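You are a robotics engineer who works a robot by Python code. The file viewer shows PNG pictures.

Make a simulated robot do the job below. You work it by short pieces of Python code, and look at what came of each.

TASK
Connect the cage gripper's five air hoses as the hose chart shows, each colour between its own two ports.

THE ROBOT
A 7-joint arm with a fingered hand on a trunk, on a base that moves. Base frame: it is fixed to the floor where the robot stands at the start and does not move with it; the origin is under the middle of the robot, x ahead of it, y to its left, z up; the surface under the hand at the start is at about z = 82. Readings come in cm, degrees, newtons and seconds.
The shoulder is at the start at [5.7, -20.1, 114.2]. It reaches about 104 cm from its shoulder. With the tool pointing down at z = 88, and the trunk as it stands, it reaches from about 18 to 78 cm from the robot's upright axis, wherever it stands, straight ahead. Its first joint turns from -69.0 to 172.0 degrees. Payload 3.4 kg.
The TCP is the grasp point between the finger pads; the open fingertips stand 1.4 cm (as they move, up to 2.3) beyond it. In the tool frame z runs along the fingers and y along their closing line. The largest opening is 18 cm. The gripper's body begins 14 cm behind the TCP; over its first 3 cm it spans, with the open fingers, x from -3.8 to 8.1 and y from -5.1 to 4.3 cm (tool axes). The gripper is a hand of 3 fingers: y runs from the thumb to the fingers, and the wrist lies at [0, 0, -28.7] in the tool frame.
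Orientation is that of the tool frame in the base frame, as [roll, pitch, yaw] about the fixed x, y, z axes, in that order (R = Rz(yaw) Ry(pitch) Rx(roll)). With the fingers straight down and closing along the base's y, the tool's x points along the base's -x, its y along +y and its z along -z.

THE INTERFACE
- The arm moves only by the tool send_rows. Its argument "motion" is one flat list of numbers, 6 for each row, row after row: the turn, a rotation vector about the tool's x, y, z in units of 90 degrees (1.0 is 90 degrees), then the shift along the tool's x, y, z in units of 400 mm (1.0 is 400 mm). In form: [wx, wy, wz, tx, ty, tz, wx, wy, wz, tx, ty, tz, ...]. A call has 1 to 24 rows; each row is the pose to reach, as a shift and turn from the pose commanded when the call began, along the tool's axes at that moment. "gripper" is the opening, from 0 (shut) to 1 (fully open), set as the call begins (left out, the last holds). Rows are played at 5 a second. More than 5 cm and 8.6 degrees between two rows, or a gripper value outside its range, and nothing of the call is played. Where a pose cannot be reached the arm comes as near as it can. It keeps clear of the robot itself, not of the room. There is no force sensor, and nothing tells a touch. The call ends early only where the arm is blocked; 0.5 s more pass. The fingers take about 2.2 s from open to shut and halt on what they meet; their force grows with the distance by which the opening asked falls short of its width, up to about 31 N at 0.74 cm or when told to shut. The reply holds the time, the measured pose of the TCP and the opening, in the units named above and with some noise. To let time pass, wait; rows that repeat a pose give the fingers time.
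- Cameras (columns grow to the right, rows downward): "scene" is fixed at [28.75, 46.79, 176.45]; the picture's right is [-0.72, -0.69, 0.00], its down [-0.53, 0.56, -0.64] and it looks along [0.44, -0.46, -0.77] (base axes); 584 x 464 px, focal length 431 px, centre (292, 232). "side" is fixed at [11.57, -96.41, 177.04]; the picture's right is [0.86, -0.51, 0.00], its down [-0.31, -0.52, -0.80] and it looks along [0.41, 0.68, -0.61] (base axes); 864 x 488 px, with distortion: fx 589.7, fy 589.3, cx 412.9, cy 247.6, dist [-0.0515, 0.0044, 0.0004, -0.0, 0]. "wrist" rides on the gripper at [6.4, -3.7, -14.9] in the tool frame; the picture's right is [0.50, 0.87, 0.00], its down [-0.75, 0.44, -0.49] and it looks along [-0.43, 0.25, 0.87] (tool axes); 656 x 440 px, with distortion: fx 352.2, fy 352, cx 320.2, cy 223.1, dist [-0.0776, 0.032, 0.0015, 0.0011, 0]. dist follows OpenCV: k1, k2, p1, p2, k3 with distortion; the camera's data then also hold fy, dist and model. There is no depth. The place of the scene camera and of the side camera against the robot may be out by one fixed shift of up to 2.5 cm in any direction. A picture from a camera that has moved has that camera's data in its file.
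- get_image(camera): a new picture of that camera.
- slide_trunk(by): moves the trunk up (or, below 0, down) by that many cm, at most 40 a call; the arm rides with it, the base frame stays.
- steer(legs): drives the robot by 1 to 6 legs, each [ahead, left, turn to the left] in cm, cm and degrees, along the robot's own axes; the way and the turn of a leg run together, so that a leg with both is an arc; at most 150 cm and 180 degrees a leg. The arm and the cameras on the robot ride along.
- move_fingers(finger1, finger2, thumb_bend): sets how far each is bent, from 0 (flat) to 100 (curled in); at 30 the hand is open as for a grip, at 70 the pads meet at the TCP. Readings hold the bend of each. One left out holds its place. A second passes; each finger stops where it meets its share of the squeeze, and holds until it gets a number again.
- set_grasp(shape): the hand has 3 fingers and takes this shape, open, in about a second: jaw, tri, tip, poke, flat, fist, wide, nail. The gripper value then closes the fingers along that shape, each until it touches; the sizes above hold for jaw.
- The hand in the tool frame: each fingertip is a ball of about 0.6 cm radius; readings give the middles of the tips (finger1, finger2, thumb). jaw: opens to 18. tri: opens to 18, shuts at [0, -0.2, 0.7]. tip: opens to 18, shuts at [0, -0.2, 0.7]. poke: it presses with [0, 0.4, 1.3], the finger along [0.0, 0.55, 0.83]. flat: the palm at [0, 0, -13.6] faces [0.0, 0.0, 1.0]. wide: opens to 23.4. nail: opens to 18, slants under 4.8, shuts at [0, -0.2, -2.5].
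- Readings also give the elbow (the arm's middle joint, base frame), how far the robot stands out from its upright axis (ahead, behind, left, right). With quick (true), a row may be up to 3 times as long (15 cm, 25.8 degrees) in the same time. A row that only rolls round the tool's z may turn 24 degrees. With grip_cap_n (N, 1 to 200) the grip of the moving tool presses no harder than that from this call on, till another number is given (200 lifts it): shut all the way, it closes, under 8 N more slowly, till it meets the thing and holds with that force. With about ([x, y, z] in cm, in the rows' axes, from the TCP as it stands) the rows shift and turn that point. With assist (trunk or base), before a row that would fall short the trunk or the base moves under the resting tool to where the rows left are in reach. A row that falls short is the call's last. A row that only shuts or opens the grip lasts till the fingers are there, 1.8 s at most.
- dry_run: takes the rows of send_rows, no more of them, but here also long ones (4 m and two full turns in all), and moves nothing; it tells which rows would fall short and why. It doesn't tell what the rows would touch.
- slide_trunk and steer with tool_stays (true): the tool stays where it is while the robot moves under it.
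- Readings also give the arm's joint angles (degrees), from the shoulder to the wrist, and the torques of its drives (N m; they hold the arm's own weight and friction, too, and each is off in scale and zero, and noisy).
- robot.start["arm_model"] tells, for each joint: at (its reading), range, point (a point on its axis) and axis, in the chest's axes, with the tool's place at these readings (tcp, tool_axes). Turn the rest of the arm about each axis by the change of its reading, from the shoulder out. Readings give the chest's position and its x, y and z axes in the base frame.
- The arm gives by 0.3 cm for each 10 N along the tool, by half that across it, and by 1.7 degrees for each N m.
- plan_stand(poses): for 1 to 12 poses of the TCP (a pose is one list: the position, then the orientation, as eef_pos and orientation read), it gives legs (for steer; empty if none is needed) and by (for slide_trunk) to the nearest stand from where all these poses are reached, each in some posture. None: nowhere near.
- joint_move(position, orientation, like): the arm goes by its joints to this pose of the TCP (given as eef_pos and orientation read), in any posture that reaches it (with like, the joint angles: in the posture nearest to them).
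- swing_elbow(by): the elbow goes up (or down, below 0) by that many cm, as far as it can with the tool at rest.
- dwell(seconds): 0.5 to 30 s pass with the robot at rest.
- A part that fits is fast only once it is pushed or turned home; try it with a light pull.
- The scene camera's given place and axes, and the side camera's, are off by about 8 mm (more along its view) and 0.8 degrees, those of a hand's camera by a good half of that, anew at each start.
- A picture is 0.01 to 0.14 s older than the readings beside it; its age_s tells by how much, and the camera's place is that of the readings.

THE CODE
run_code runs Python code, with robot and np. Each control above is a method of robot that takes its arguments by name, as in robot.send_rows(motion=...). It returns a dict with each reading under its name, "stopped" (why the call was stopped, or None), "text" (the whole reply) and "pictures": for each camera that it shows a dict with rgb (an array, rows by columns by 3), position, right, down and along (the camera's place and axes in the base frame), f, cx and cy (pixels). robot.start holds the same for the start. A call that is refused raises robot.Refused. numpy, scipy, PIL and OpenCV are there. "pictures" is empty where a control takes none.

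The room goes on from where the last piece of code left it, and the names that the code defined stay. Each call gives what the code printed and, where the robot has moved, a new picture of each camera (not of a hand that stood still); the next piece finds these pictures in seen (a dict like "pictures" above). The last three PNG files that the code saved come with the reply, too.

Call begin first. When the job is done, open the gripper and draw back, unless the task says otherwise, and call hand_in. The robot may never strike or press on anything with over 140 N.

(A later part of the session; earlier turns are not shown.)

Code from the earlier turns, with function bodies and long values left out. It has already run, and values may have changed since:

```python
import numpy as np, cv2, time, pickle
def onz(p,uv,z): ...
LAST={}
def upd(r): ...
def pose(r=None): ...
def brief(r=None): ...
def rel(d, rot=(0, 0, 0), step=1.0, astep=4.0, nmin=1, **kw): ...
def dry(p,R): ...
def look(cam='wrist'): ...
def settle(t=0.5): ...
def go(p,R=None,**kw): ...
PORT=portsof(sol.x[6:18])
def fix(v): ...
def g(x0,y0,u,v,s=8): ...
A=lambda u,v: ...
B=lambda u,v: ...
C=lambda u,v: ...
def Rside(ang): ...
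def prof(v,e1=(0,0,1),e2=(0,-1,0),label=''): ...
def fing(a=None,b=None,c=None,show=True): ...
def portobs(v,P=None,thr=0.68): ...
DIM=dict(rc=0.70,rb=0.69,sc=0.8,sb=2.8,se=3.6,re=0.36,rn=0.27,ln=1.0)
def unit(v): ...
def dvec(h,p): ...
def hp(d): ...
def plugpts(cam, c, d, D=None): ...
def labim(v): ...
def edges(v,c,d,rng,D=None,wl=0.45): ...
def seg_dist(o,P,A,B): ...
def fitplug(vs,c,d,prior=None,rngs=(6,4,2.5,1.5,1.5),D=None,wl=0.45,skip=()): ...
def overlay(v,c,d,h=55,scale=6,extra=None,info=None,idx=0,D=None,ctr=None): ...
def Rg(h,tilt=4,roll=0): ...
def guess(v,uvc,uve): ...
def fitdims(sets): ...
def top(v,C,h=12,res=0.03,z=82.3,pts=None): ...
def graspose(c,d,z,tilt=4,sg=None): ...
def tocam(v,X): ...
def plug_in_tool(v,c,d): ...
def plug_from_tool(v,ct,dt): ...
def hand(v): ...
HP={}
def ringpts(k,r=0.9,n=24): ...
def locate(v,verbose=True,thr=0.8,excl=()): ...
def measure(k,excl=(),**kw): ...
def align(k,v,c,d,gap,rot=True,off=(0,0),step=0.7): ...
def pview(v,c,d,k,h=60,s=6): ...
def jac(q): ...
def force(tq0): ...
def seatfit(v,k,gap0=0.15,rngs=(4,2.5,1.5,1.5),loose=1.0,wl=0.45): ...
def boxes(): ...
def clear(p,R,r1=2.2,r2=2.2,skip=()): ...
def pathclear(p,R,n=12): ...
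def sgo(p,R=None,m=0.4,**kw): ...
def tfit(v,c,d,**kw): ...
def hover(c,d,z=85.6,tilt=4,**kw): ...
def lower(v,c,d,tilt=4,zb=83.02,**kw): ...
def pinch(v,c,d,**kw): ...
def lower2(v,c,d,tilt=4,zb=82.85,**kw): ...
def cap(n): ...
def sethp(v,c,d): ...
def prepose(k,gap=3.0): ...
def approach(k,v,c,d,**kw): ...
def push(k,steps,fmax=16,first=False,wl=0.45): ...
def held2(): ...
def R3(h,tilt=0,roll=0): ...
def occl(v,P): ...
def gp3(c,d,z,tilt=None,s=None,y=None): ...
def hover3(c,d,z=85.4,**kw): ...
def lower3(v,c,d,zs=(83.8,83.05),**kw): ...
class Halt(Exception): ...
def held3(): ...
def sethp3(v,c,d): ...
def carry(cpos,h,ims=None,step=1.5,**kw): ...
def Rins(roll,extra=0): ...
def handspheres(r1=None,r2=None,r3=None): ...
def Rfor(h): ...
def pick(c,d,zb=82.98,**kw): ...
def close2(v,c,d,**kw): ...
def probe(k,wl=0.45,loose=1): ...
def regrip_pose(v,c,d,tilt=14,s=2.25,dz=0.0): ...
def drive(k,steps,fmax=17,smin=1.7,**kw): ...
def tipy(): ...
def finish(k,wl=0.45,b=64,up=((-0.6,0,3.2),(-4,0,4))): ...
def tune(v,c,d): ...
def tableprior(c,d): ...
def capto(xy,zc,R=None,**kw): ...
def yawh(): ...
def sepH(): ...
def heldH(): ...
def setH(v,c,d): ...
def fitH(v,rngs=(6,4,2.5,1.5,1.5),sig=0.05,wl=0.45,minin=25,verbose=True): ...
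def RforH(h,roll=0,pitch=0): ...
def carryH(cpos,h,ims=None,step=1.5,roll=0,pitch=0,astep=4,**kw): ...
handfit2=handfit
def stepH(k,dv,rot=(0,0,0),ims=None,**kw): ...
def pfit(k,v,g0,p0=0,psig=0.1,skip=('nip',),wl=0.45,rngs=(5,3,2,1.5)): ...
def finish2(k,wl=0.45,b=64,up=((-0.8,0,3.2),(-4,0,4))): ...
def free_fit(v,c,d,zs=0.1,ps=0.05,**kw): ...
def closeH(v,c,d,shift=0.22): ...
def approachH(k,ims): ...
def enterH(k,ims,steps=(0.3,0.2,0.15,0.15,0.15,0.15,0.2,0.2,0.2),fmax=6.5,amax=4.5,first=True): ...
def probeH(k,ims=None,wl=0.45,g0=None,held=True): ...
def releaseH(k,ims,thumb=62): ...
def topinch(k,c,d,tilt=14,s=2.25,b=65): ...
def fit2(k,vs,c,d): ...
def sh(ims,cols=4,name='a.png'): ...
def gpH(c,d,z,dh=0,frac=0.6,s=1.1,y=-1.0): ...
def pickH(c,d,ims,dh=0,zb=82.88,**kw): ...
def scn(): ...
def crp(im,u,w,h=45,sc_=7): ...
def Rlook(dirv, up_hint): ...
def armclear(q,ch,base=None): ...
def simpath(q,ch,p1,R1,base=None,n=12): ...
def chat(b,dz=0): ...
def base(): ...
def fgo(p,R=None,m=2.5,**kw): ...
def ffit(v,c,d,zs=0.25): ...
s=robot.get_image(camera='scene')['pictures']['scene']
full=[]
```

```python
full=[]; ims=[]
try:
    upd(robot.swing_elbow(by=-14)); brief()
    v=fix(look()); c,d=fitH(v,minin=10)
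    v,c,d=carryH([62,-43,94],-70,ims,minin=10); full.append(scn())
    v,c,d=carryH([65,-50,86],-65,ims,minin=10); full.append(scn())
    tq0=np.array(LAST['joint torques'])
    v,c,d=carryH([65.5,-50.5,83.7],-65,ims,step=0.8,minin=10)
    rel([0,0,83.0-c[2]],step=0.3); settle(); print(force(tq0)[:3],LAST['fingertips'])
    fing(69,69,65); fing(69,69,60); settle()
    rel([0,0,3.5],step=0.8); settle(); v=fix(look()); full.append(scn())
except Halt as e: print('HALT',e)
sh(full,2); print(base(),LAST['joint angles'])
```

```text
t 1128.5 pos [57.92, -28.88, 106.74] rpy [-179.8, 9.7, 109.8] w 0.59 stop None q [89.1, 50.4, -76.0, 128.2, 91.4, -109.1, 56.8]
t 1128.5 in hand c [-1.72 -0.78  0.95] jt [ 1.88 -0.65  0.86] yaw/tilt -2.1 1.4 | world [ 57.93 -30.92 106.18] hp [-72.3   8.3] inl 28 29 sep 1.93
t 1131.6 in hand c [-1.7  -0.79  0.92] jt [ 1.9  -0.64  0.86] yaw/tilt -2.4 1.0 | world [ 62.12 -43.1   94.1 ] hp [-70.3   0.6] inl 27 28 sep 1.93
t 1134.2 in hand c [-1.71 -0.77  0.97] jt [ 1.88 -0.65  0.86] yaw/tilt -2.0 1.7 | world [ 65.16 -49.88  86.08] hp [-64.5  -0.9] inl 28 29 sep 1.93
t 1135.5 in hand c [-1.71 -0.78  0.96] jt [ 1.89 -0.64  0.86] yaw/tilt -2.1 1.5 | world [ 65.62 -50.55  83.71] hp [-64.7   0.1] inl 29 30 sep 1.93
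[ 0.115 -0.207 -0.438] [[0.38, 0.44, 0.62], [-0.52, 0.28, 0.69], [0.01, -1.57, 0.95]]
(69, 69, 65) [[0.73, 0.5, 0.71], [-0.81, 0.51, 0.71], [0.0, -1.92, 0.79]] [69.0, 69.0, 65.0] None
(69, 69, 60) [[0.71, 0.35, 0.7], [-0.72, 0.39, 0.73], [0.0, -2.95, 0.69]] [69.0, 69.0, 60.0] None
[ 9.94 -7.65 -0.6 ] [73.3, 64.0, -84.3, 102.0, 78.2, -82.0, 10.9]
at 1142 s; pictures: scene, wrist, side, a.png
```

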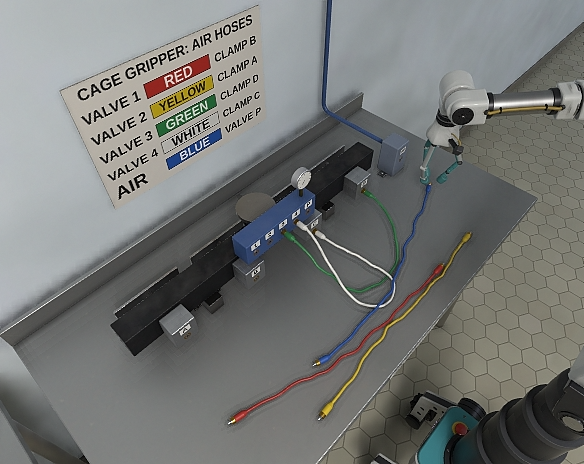

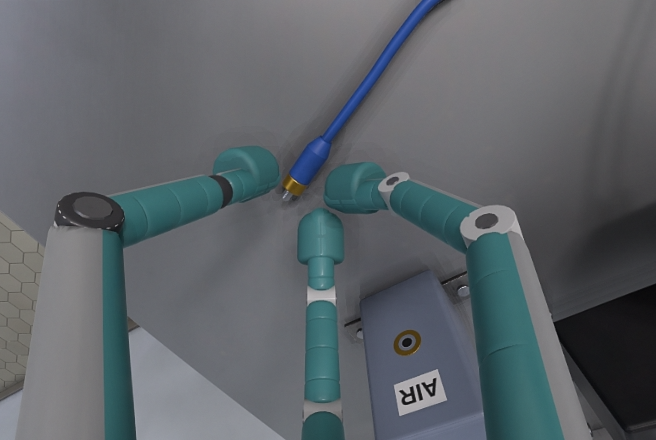

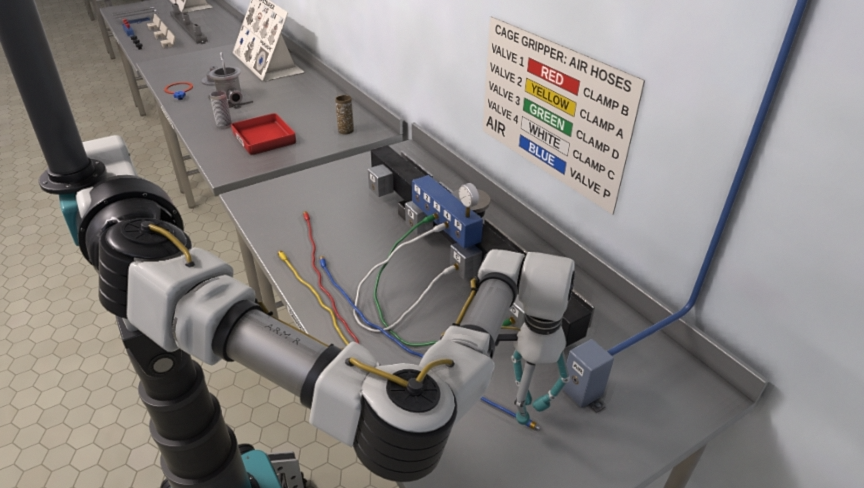

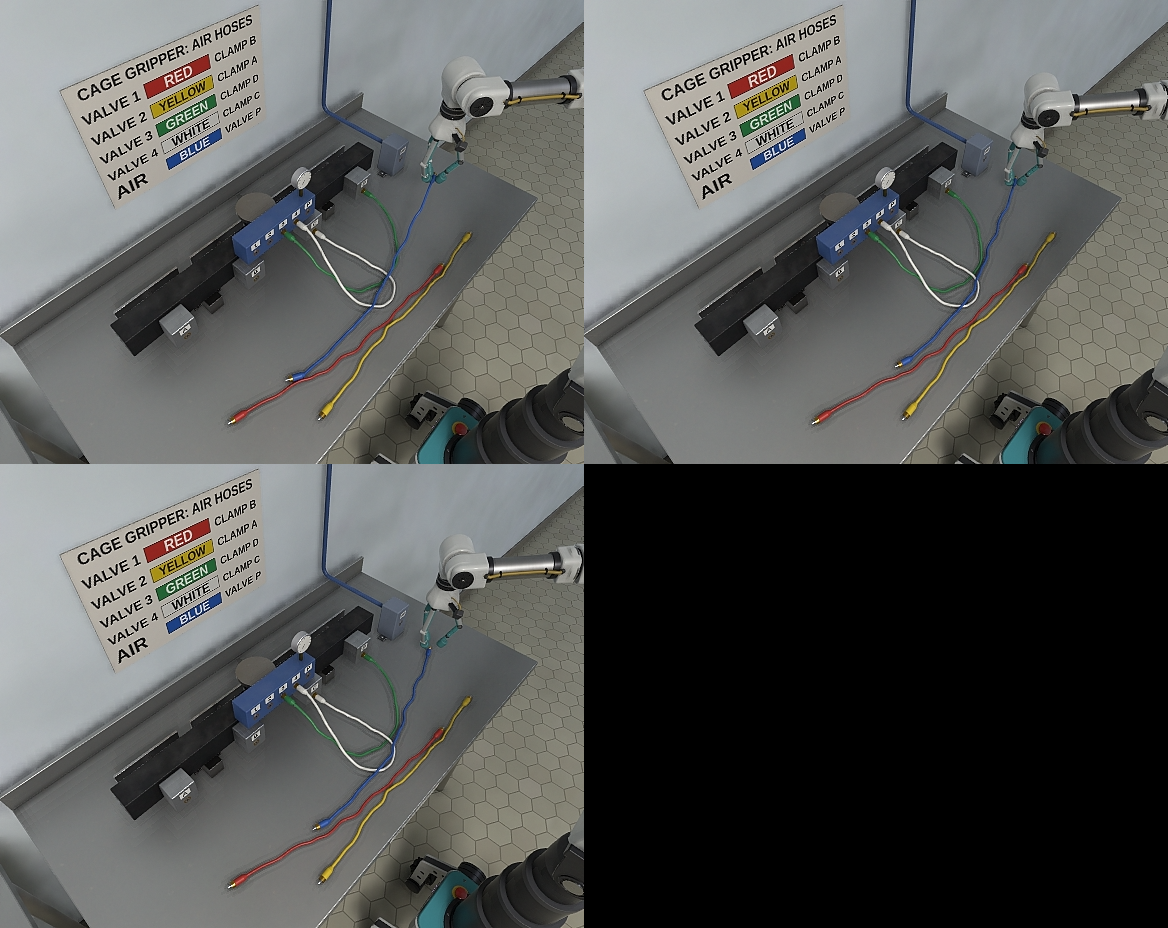

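```python
v=locate(fix(look()))
c,d=guess(v,(289,191),(327,139)); c,d=tfit(v,c,d)
handfit=handfit2; SG=2.2; TILT=7
rel([-2,0,4],step=1.5)
upd(robot.steer(legs=[[0,-8,0.5]],tool_stays=True)); print(base())
p,R=graspose(c,d,91,TILT); print(sgo(p,R,step=2,astep=8)); fing(63,63,0); settle(1)
v,c,d=pick(c,d,zb=82.92); print(LAST['joint angles'])
sh([overlay(v,c,d,60,5)])
```

```text
locate ['AIR'] [ 0.028  0.03   0.023  0.009 -0.021  0.017] res [0.02 0.01]
table plug [ 65.405 -50.741  82.727] [-66.725  -0.336] inl 58 60
[  9.79 -15.77   0.2 ]
True
(63, 63, 0) [[1.93, 1.09, 0.72], [-1.87, 1.17, 0.71], [-0.05, -12.32, -0.67]] [63.0, 63.0, 25.0] None
clear [(5.12, 'air', 10), (9.59, 'clampD', 42), (11.86, 'beam', 42)]
table plug [ 65.376 -50.813  82.751] [-66.237  -0.11 ] inl 46 47
table plug [ 65.394 -50.751  82.735] [-66.237  -0.164] inl 58 60
  in tool (array([0.049, 2.748, 1.815]), array([0.004, 0.992, 0.129])) tcp [ 64.177 -48.059  84.19 ] [17.01, 4.49, 9.23, 2.33] [[1.93, 1.09, 0.72], [-1.87, 1.17, 0.71]]
table plug [ 65.346 -50.796  82.763] [-66.503  -0.215] inl 59 60
  in tool (array([-0.059,  2.943,  1.214]), array([-0.001,  0.992,  0.13 ])) tcp [ 64.175 -47.955  83.596] [17.34, 4.84, 9.19, 2.3] [[1.93, 1.09, 0.72], [-1.87, 1.17, 0.71]]
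[66.2, 57.6, -83.4, 110.5, 65.9, -85.1, 121.0]
at 1156 s; pictures: scene, wrist, side, a.png
```

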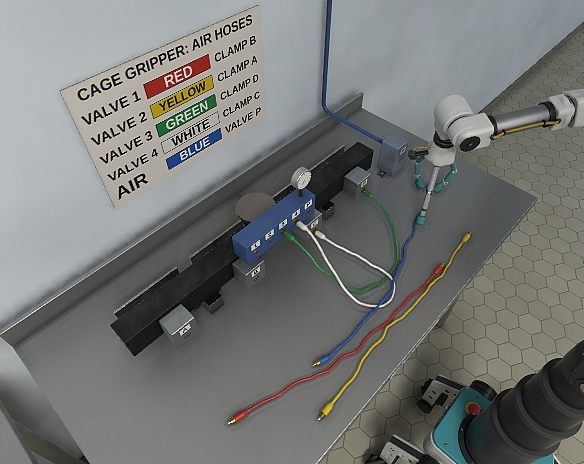

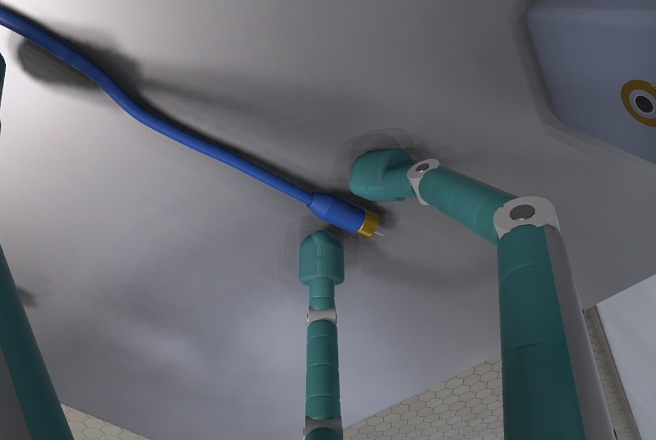

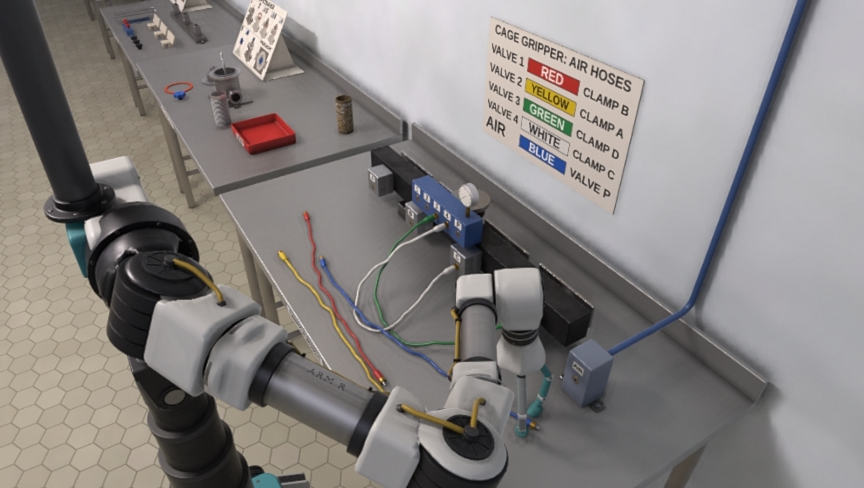

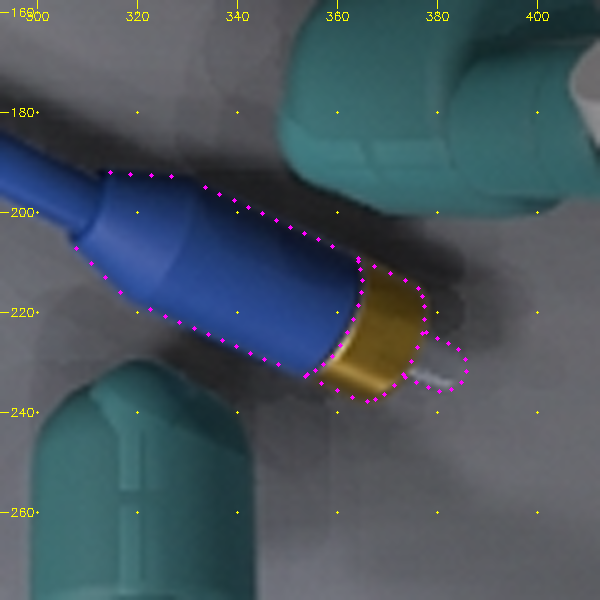

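```python
DIM.update(rb=0.67,re=0.375); ims=[]
def yawh(): return np.degrees(np.arctan2(-HP['d'][0],HP['d'][1]))
try:
    rel([0,0,-0.1],step=0.2); settle()
    v,c,d=close2(v,c,d); ims.append(overlay(v,c,d,45,4)); h=hp(d)[0]
    v,c,d=carry(c+[0,0,1.0],h,ims,step=0.6)
    for p,hh in (([67,-51,85],-50),([69,-50.7,86.5],-32),([71,-50,87.5],-15),([72.6,-49.16,87.54],0)):
        v,c,d=carry(p,hh,ims)
        if abs(yawh())>3.6: raise Halt('yaw')
except Halt as e: print('HALT',e)
sh(ims,3)
```

```text
(70, 70, None) [[0.97, 0.28, 0.88], [-0.99, 0.45, 0.88], [0.0, -13.81, -1.51]] [68.0, 68.0, 1.0] None
[[0.97, 0.28, 0.88], [-0.99, 0.45, 0.88]] [15.6, 4.77, 8.21, 1.8]
table plug [ 65.331 -50.387  82.723] [-65.133   0.094] inl 37 39
  pinch in tool [0.038 2.509 1.228] [0.023 0.992 0.125] pivot [-0.012  0.365  0.957] s 2.14
t 1159.9 in hand c [0.07 2.51 1.16] piv [0.01 0.94] yaw/tilt -1.5 6.2 | world [ 65.33 -50.52  83.71] hp [-65.1   0.7] inl 41 42 tips [ 1.03  0.48  0.94 -0.99  0.45  0.88]
t 1161.3 in hand c [0.05 2.53 1.15] piv [0.01 0.95] yaw/tilt -1.0 5.4 | world [ 66.92 -51.17  85.17] hp [-50.4   0.8] inl 40 41 tips [ 1.03  0.48  0.94 -0.99  0.45  0.88]
t 1162.9 in hand c [-0.02  2.55  1.11] piv [0.   0.97] yaw/tilt 0.6 3.9 | world [ 69.17 -50.84  86.49] hp [-33.4   1.6] inl 42 44 tips [ 1.03  0.48  0.94 -0.99  0.45  0.88]
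t 1165.4 in hand c [-0.14  2.59  0.96] piv [0.   0.96] yaw/tilt 3.8 0.2 | world [ 71.03 -50.22  87.95] hp [-18.2   3.7] inl 41 43 tips [ 1.03  0.5   0.86 -0.99  0.45  0.88]
HALT yaw
at 1166 s; pictures: scene, wrist, side, a.png
```

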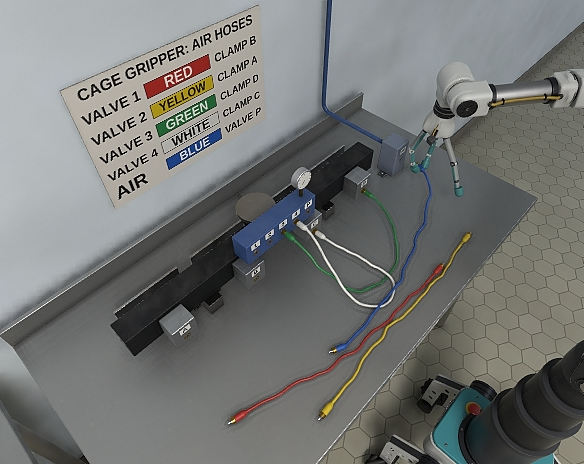

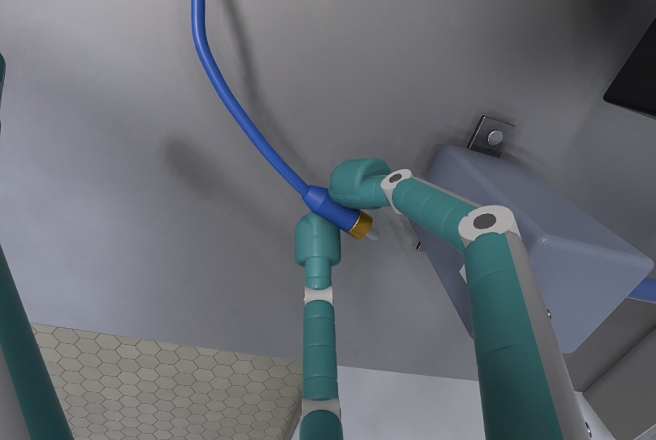

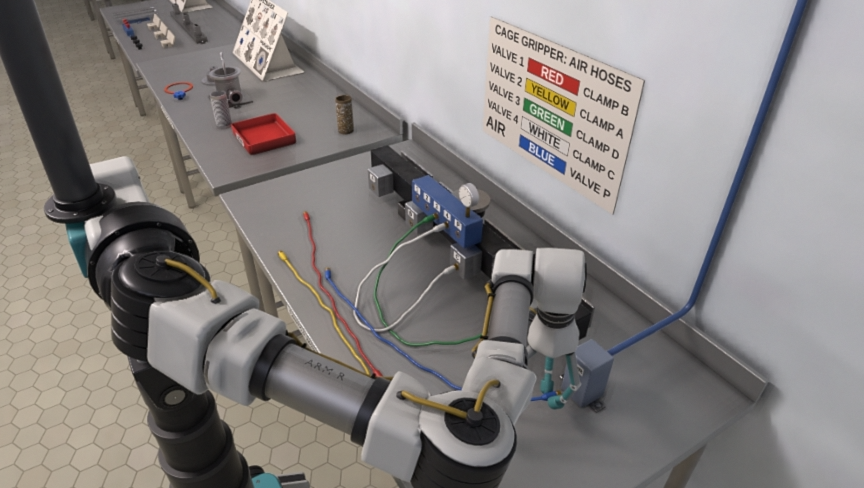

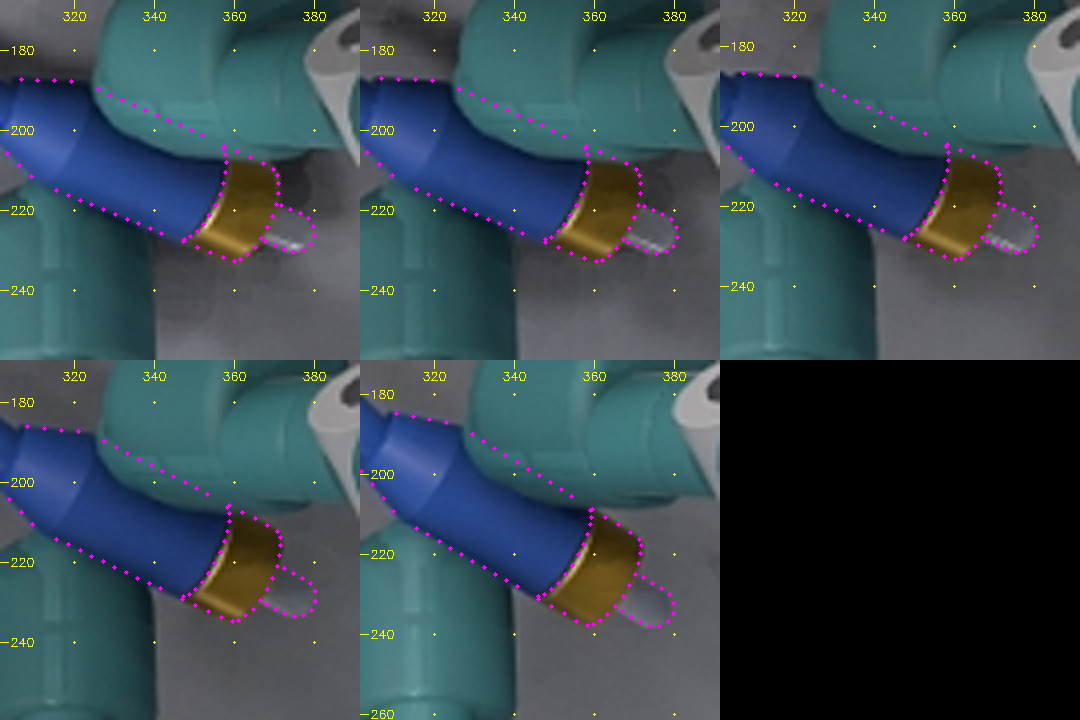

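```python
ims=[]; full=[]
try:
    for p,hh in (([69.5,-52,86],-42),([70,-57,85.5],-50),([72,-59,85.5],-42),([72.5,-56,86],-25),([72.5,-53,86.5],-12)):
        v,c,d=carry(p,hh,ims); full.append(v['rgb'])
        if abs(yawh())>4.6: raise Halt('yaw')
except Halt as e: print('HALT',e)
sh(ims,3,'b.png'); sh(full[-4:],2)
```

```text
t 1168.7 in hand c [-0.19  2.61  0.92] piv [-0.    0.96] yaw/tilt 5.0 -0.9 | world [ 69.5  -52.22  86.11] hp [-42.9   1. ] inl 43 44 tips [ 1.03  0.5   0.86 -0.99  0.45  0.88]
HALT yaw
at 1169 s; pictures: scene, wrist, side, b.png, a.png
```

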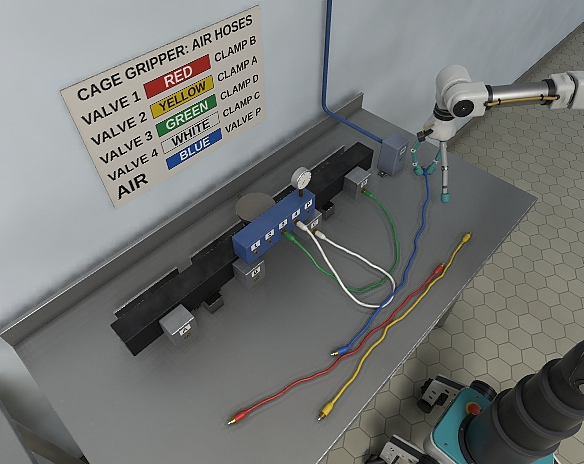

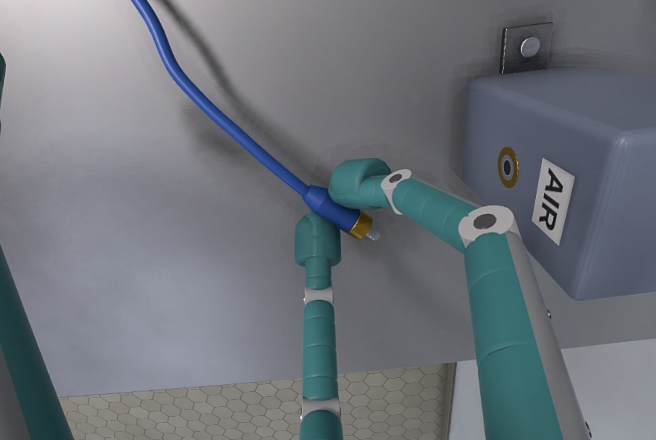

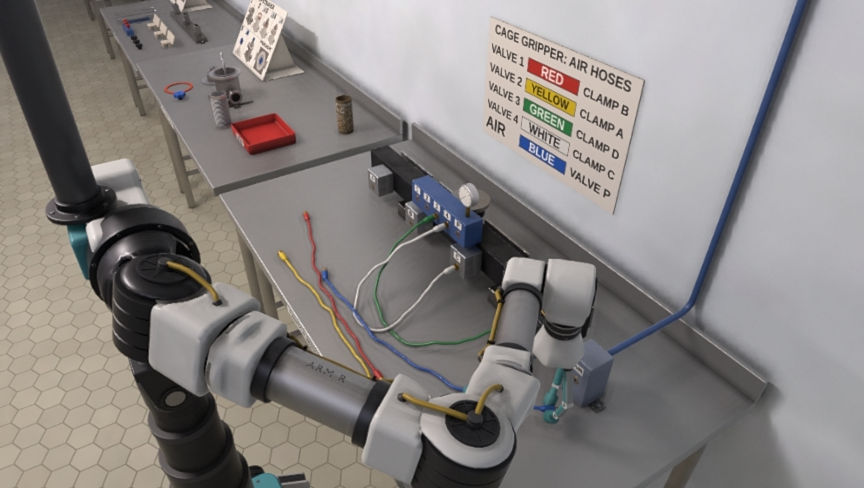

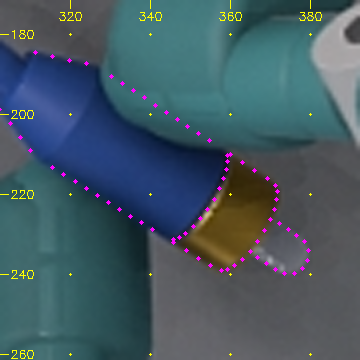

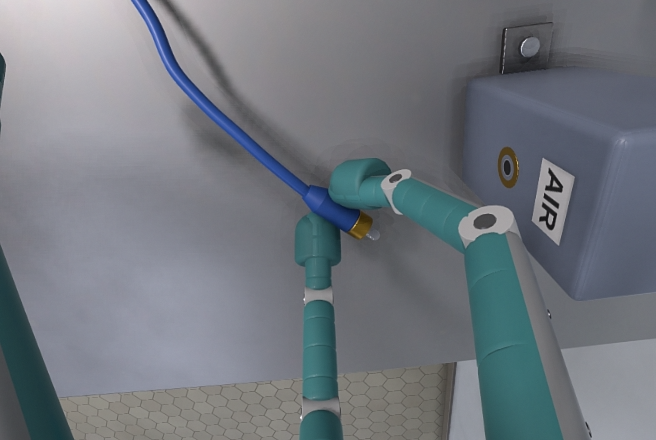

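```python
ims=[]
try:
    v,c,d=carry([68,-53.5,84.0],-55,ims,step=1.2)
    rel([0,0,82.85-c[2]],step=0.4); settle()
except Halt as e: print('HALT',e)
fing(66,66); fing(63,63); rel([0,0,3],step=1); settle(); v=fix(look())
c,d=tfit(v,np.array([c[0],c[1],82.68]),dvec(hp(d)[0],0),rngs=(9,6,4,2.5,1.5))
sh([top(v,c[:2]-3*d[:2],8,0.025),overlay(v,c,d,60,5)])
```

```text
t 1170.1 in hand c [-0.18  2.61  0.94] piv [0.   0.95] yaw/tilt 4.9 -0.2 | world [ 68.13 -53.7   83.88] hp [-55.1  -0.6] inl 44 45 tips [ 1.03  0.5   0.86 -0.99  0.45  0.88]
(66, 66, None) [[1.32, 0.74, 0.69], [-1.31, 0.69, 0.8], [0.0, -13.81, -1.51]] [66.0, 66.0, 1.0] None
(63, 63, None) [[1.84, 1.05, 0.71], [-1.92, 1.08, 0.72], [0.0, -13.81, -1.51]] [63.0, 63.0, 1.0] None
table plug [ 68.112 -53.843  82.737] [-56.709  -0.155] inl 41 42
at 1175 s; pictures: scene, wrist, side, a.png
```

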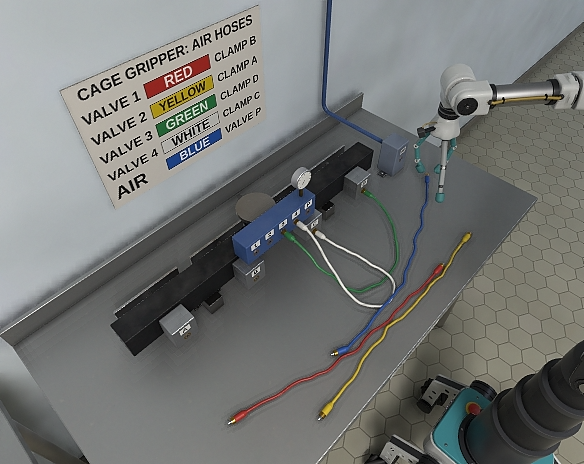

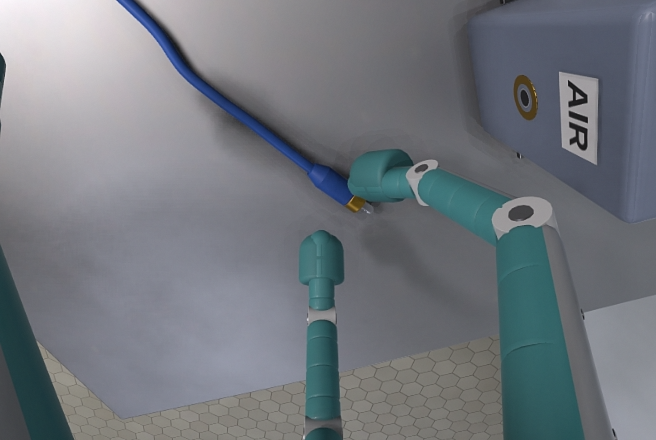

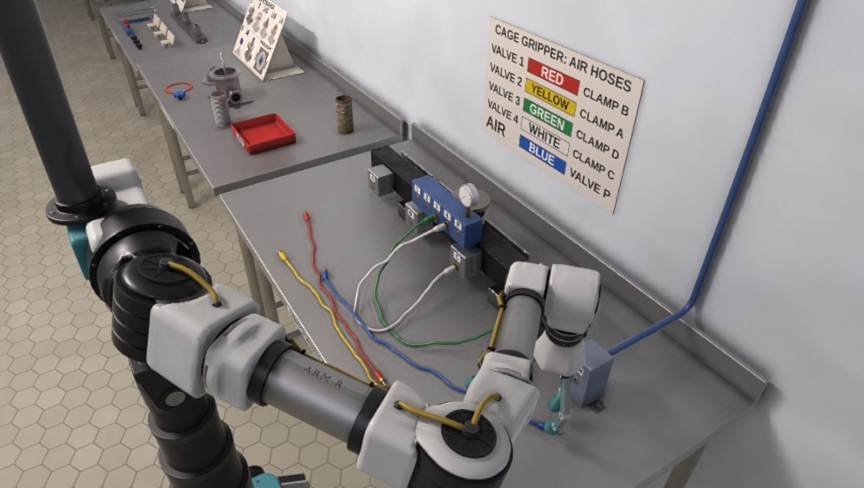

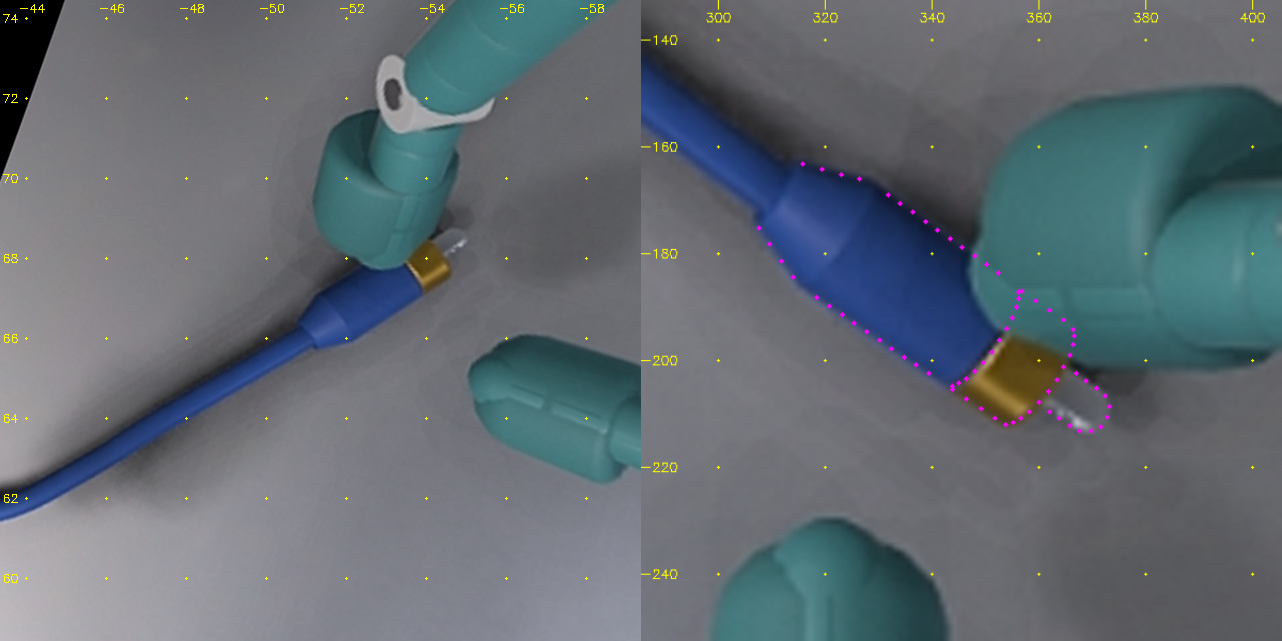

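```python
ims=[]; handfit=fitH
try:
    rel([-2,1,3],step=1.5); fing(69,69,62); settle(1)
    v,c,d=pickH(c,d,ims,dh=-3,zb=82.86,s=1.2)
    v,c,d=closeH(v,c,d); ims.append(overlay(v,c,d,70,4))
    for dz in (0.5,0.5,0.6):
        rel([0,0,dz],step=0.3); settle(); v=fix(look()); c,d=fitH(v); ims.append(overlay(v,c,d,70,4))
        if HP['d'][2]>0.25: raise Halt('droops')
except Halt as e: print('HALT',e)
sh(ims,3)
```

```text
(69, 69, 62) [[0.72, 0.44, 0.79], [-0.78, 0.48, 0.71], [-0.01, -4.44, 1.36]] [69.0, 69.0, 62.0] None
clear [(3.84, 'air', 26), (13.35, 'beam', 26), (13.44, 'clampD', 10)]
table plug [ 68.174 -53.628  82.705] [-56.44  -0.06] inl 56 57
table plug [ 68.149 -53.797  82.737] [-56.581   0.115] inl 60 60
  in tool (array([-4.846, -0.971,  1.795]), array([-1.   ,  0.027, -0.001])) tcp [ 66.41  -49.169  84.528] [18.12, 4.31, 9.4, 1.41] [[0.72, 0.44, 0.79], [-0.78, 0.48, 0.71], [-0.04, -2.48, 0.76]]
table plug [ 68.204 -53.776  82.78 ] [-56.574   0.17 ] inl 60 60
  in tool (array([-4.777, -0.973,  0.837]), array([-1.   ,  0.027, -0.003])) tcp [ 66.504 -49.207  83.618] [18.18, 4.01, 9.3, 1.73] [[0.72, 0.44, 0.79], [-0.78, 0.48, 0.71], [-0.04, -2.48, 0.76]]
(71, 71, 71) [[0.54, 0.57, 0.77], [-0.47, 0.62, 0.69], [0.03, -0.96, 0.78]] [70.0, 70.0, 69.0] None
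[[0.54, 0.57, 0.77], [-0.47, 0.62, 0.69], [0.03, -0.96, 0.78]] sep 1.55
table plug [ 68.62  -53.407  82.701] [-53.052   0.06 ] inl 17 27
  grip in tool [-4.737 -0.197  0.789] [-0.996  0.088  0.   ] joint [-1.151 -0.514  0.789]
t 1192.0 in hand c [-4.78 -0.28  1.1 ] jt [-1.19 -0.24  0.8 ] yaw/tilt -0.7 4.8 | world [ 68.45 -53.46  82.89] hp [-58.8  -4.8] inl 53 54 sep 1.55
t 1195.0 in hand c [-4.78 -0.29  1.1 ] jt [-1.19 -0.24  0.8 ] yaw/tilt -0.7 4.8 | world [ 68.58 -53.5   83.48] hp [-58.8  -4.7] inl 54 54 sep 1.55
t 1196.5 in hand c [-4.78 -0.31  1.1 ] jt [-1.19 -0.24  0.8 ] yaw/tilt -1.0 4.7 | world [ 68.49 -53.45  84.02] hp [-59.1  -4.7] inl 54 55 sep 1.55
at 1197 s; pictures: scene, wrist, side, a.png
```

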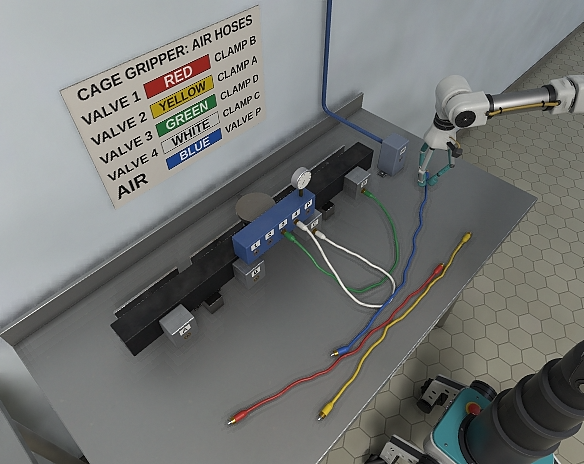

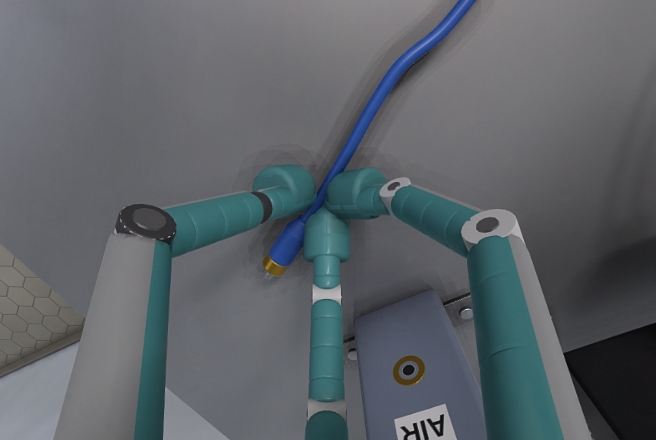

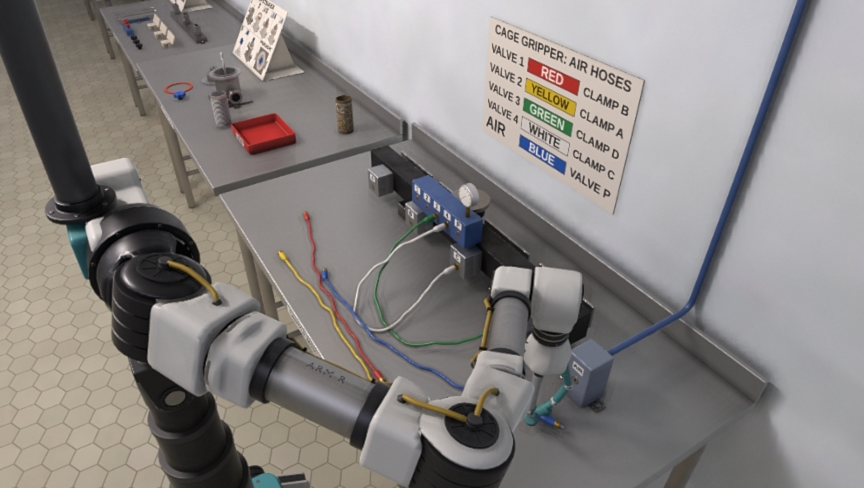

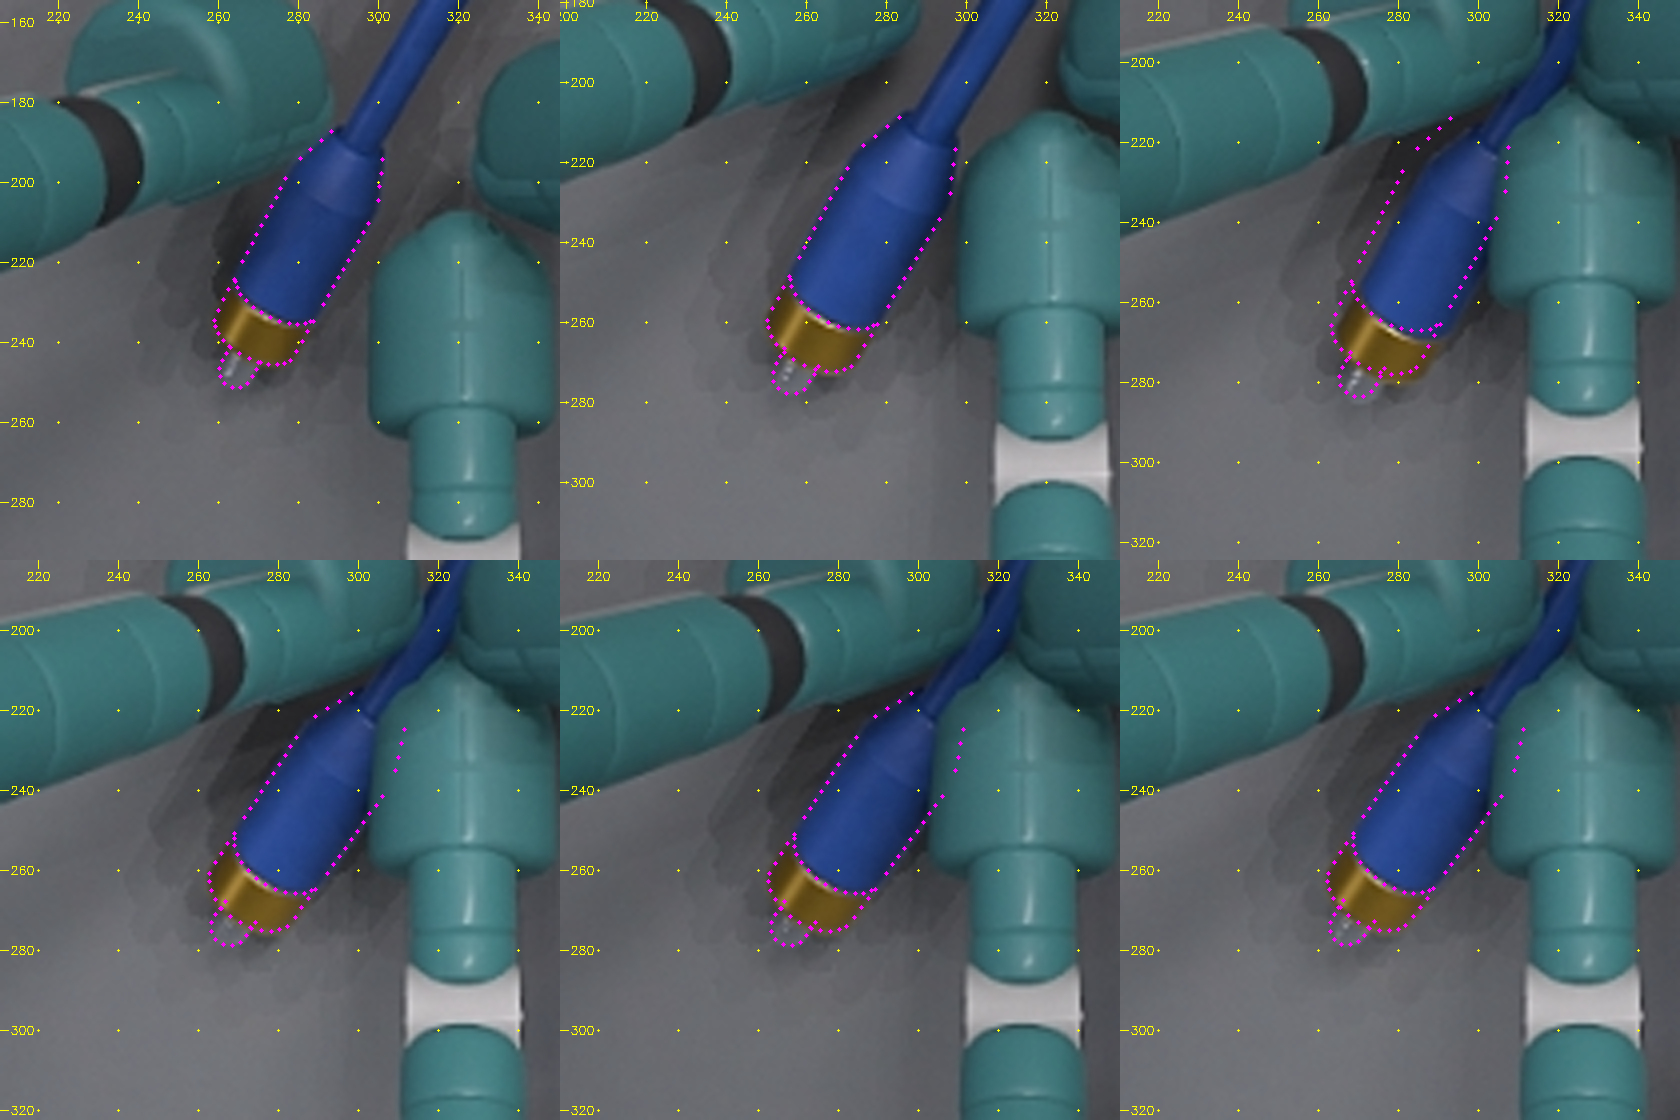

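```python
HP['ref'][1:]=[-0.24,0.86]; ims=[]; k='AIR'
try:
    for p,h in (([69.5,-52.8,86],-43),([71.3,-51,87.3],-21),([72.8,-49.16,87.54],0)):
        v,c,d=carryH(p,h,None)
    R=RforH(0); print(clear(PORT[k]-R@HP['c'],R),LAST['fingertips'],LAST['joint angles'])
    v,c,d=approachH(k,ims)
except Halt as e: print('HALT',e)
sh(ims)
```

```text
t 1198.1 in hand c [-4.77 -0.55  1.07] jt [-1.19 -0.3   0.85] yaw/tilt -4.0 3.5 | world [ 69.31 -53.1   86.12] hp [-45.9   1.2] inl 55 55 sep 1.55
t 1200.8 in hand c [-4.73 -0.92  1.01] jt [-1.18 -0.39  0.84] yaw/tilt -8.6 2.8 | world [ 71.22 -51.29  87.23] hp [-25.7   0.4] inl 56 56 sep 1.51
t 1203.4 in hand c [-4.7  -1.15  0.91] jt [-1.17 -0.45  0.83] yaw/tilt -11.2 1.3 | world [ 72.83 -49.4   87.72] hp [-2.5  1.9] inl 56 57 sep 1.56
[(0.82, 'air', 24), (6.87, 'beam', 26), (11.77, 'clampD', 26)] [[0.55, 0.68, 0.68], [-0.54, 0.53, 0.7], [0.03, -0.96, 0.78]] [76.3, 59.1, -86.6, 104.6, 77.8, -80.6, -52.2]
locate ['AIR'] [ 0.034 -0.038  0.021 -0.013 -0.022 -0.019] res [-0.02  0.  ]
t 1204.8 in hand c [-4.7  -1.15  0.92] jt [-1.17 -0.45  0.83] yaw/tilt -11.2 1.4 | world [ 72.87 -49.44  87.72] hp [-2.5  1.8] inl 56 57 sep 1.56
  port AIR collar gap 2.94 tip off y,z [-0.313  0.205] collar off [-0.278  0.18 ] hp [-2.54   1.785]
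  move [ 0.748  0.075 -0.029] rot [0.003 1.786 2.439]
locate ['AIR'] [ 0.039 -0.013  0.029 -0.001 -0.026 -0.01 ] res [-0.01  0.01]
t 1206.4 in hand c [-4.7  -1.16  0.91] jt [-1.17 -0.45  0.83] yaw/tilt -11.4 1.2 | world [ 73.56 -49.18  87.53] hp [-0.4  0.2] inl 57 57 sep 1.56
  port AIR collar gap 2.24 tip off y,z [-0.031 -0.003] collar off [-0.026 -0.005] hp [-0.404  0.171]
  move [0.694 0.033 0.003] rot [0. 0. 0.]
locate ['AIR'] [ 0.021  0.012  0.021  0.008 -0.016  0.001] res [-0.    0.01]
t 1208.1 in hand c [-4.7  -1.16  0.91] jt [-1.17 -0.45  0.84] yaw/tilt -11.4 1.2 | world [ 74.28 -49.24  87.53] hp [-0.4  0.2] inl 55 56 sep 1.56
  port AIR collar gap 1.53 tip off y,z [-0.085 -0.008] collar off [-0.079 -0.01 ] hp [-0.442  0.201]
  move [0.079 0.086 0.008] rot [0. 0. 0.]
locate ['AIR'] [ 0.03   0.034  0.035  0.018 -0.024  0.007] res [0.   0.02]
t 1209.3 in hand c [-4.69 -1.16  0.9 ] jt [-1.17 -0.45  0.83] yaw/tilt -11.4 1.0 | world [ 74.34 -49.11  87.57] hp [-0.5  0.4] inl 56 56 sep 1.56
  port AIR collar gap 1.47 tip off y,z [0.036 0.038] collar off [0.042 0.033] hp [-0.459  0.389]
at 1209 s; pictures: scene, wrist, side, a.png
```

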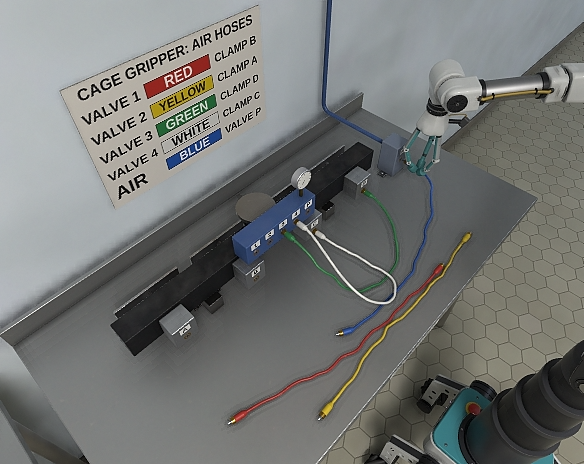

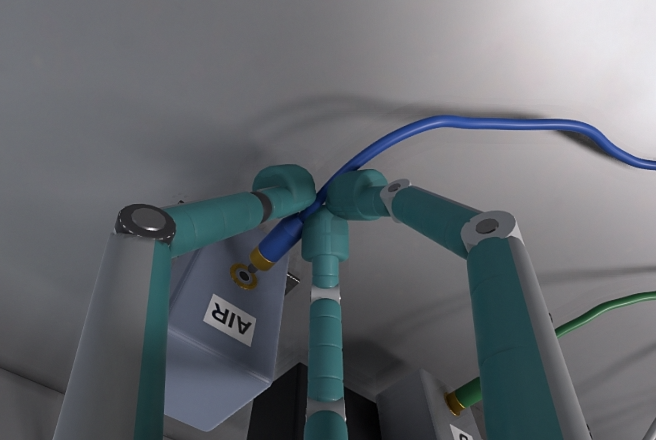

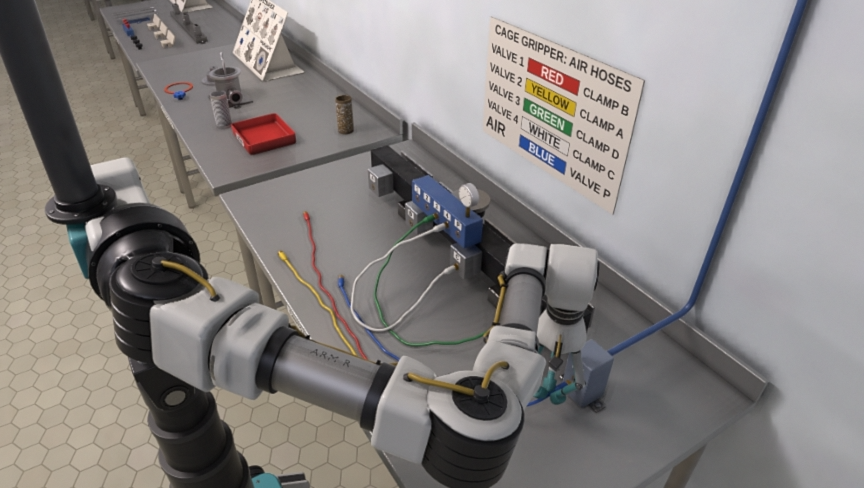

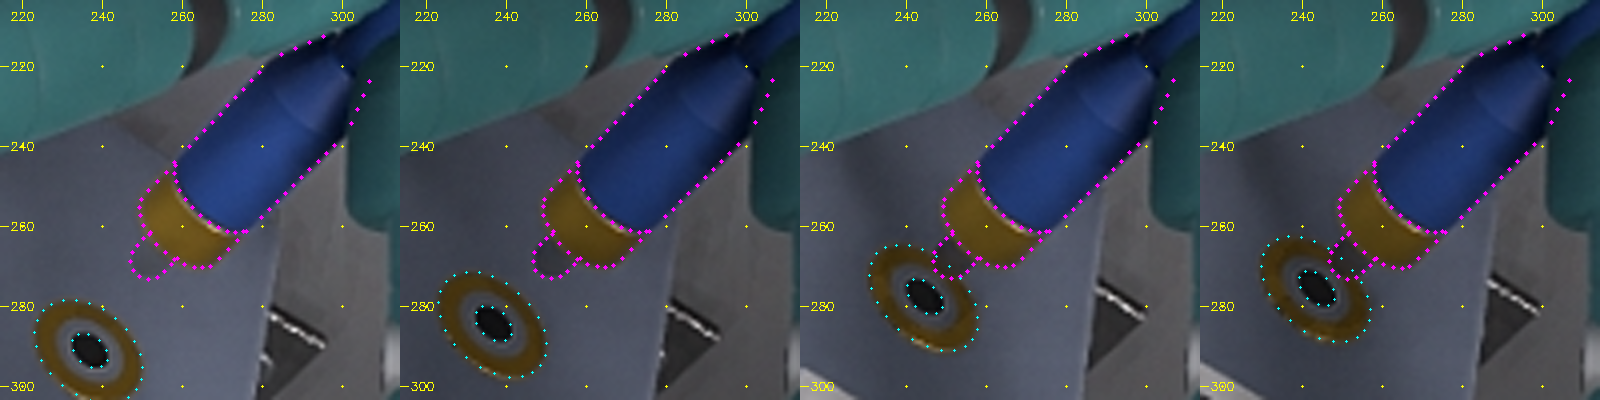

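```python
ims=[]
try: v,c,d=enterH(k,ims)
except Halt as e: print('HALT',e)
sh(ims[-8:])
```

```text
gap 1.21 off [ 0.08 -0.09] hp [-0.5 -0. ] F [ 0.  -0.3  0. ] | c [-4.7  -1.17  0.92] jt [-1.17 -0.46  0.83] tips [ 0.55  0.68  0.68 -0.54  0.53  0.7   0.03 -0.96  0.78] tcp [ 69.74 -48.83  88.25]
gap 0.88 off [ 0.06 -0.09] hp [-1.2 -1.7] F [ 0.2 -0.4  0.6] | c [-4.72 -1.23  1.04] jt [-1.2  -0.47  0.85] tips [ 0.55  0.68  0.68 -0.54  0.53  0.7   0.03 -0.96  0.78] tcp [ 70.04 -48.79  88.37]
gap 0.88 off [ 0.07 -0.14] hp [-0.7 -1.6] F [ 1.9 -0.1  0.7] | c [-4.7  -1.19  1.02] jt [-1.18 -0.46  0.83] tips [ 0.55  0.68  0.68 -0.54  0.53  0.7   0.03 -0.96  0.78] tcp [ 70.07 -48.82  88.3 ]
gap 0.78 off [ 0.05 -0.04] hp [-0.8 -1.2] F [ 3.2 -0.2  0.6] | c [-4.66 -1.17  1.  ] jt [-1.14 -0.44  0.84] tips [ 0.55  0.68  0.68 -0.54  0.53  0.7   0.03 -0.96  0.78] tcp [ 70.21 -48.85  88.39]
gap 0.76 off [0.1 0. ] hp [-0.5  0.4] F [3.9 0.  0.4] | c [-4.63 -1.15  0.9 ] jt [-1.11 -0.43  0.84] tips [ 0.55  0.68  0.68 -0.54  0.53  0.7   0.03 -0.96  0.78] tcp [ 70.26 -48.82  88.33]
gap 0.64 off [ 0.11 -0.09] hp [-0.7 -0.5] F [ 4.6 -0.1  1.3] | c [-4.64 -1.15  0.94] jt [-1.12 -0.42  0.85] tips [ 0.55  0.68  0.68 -0.54  0.53  0.7   0.03 -0.96  0.78] tcp [ 70.38 -48.81  88.31]
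gap 0.66 off [-0.01 -0.01] hp [-1.4  1.2] F [7.  0.1 0.7] | c [-4.54 -1.17  0.82] jt [-1.02 -0.39  0.84] tips [ 0.55  0.68  0.68 -0.49  0.47  0.71  0.03 -0.96  0.78] tcp [ 70.46 -48.9   88.28]
at 1217 s; pictures: scene, wrist, side, a.png
```

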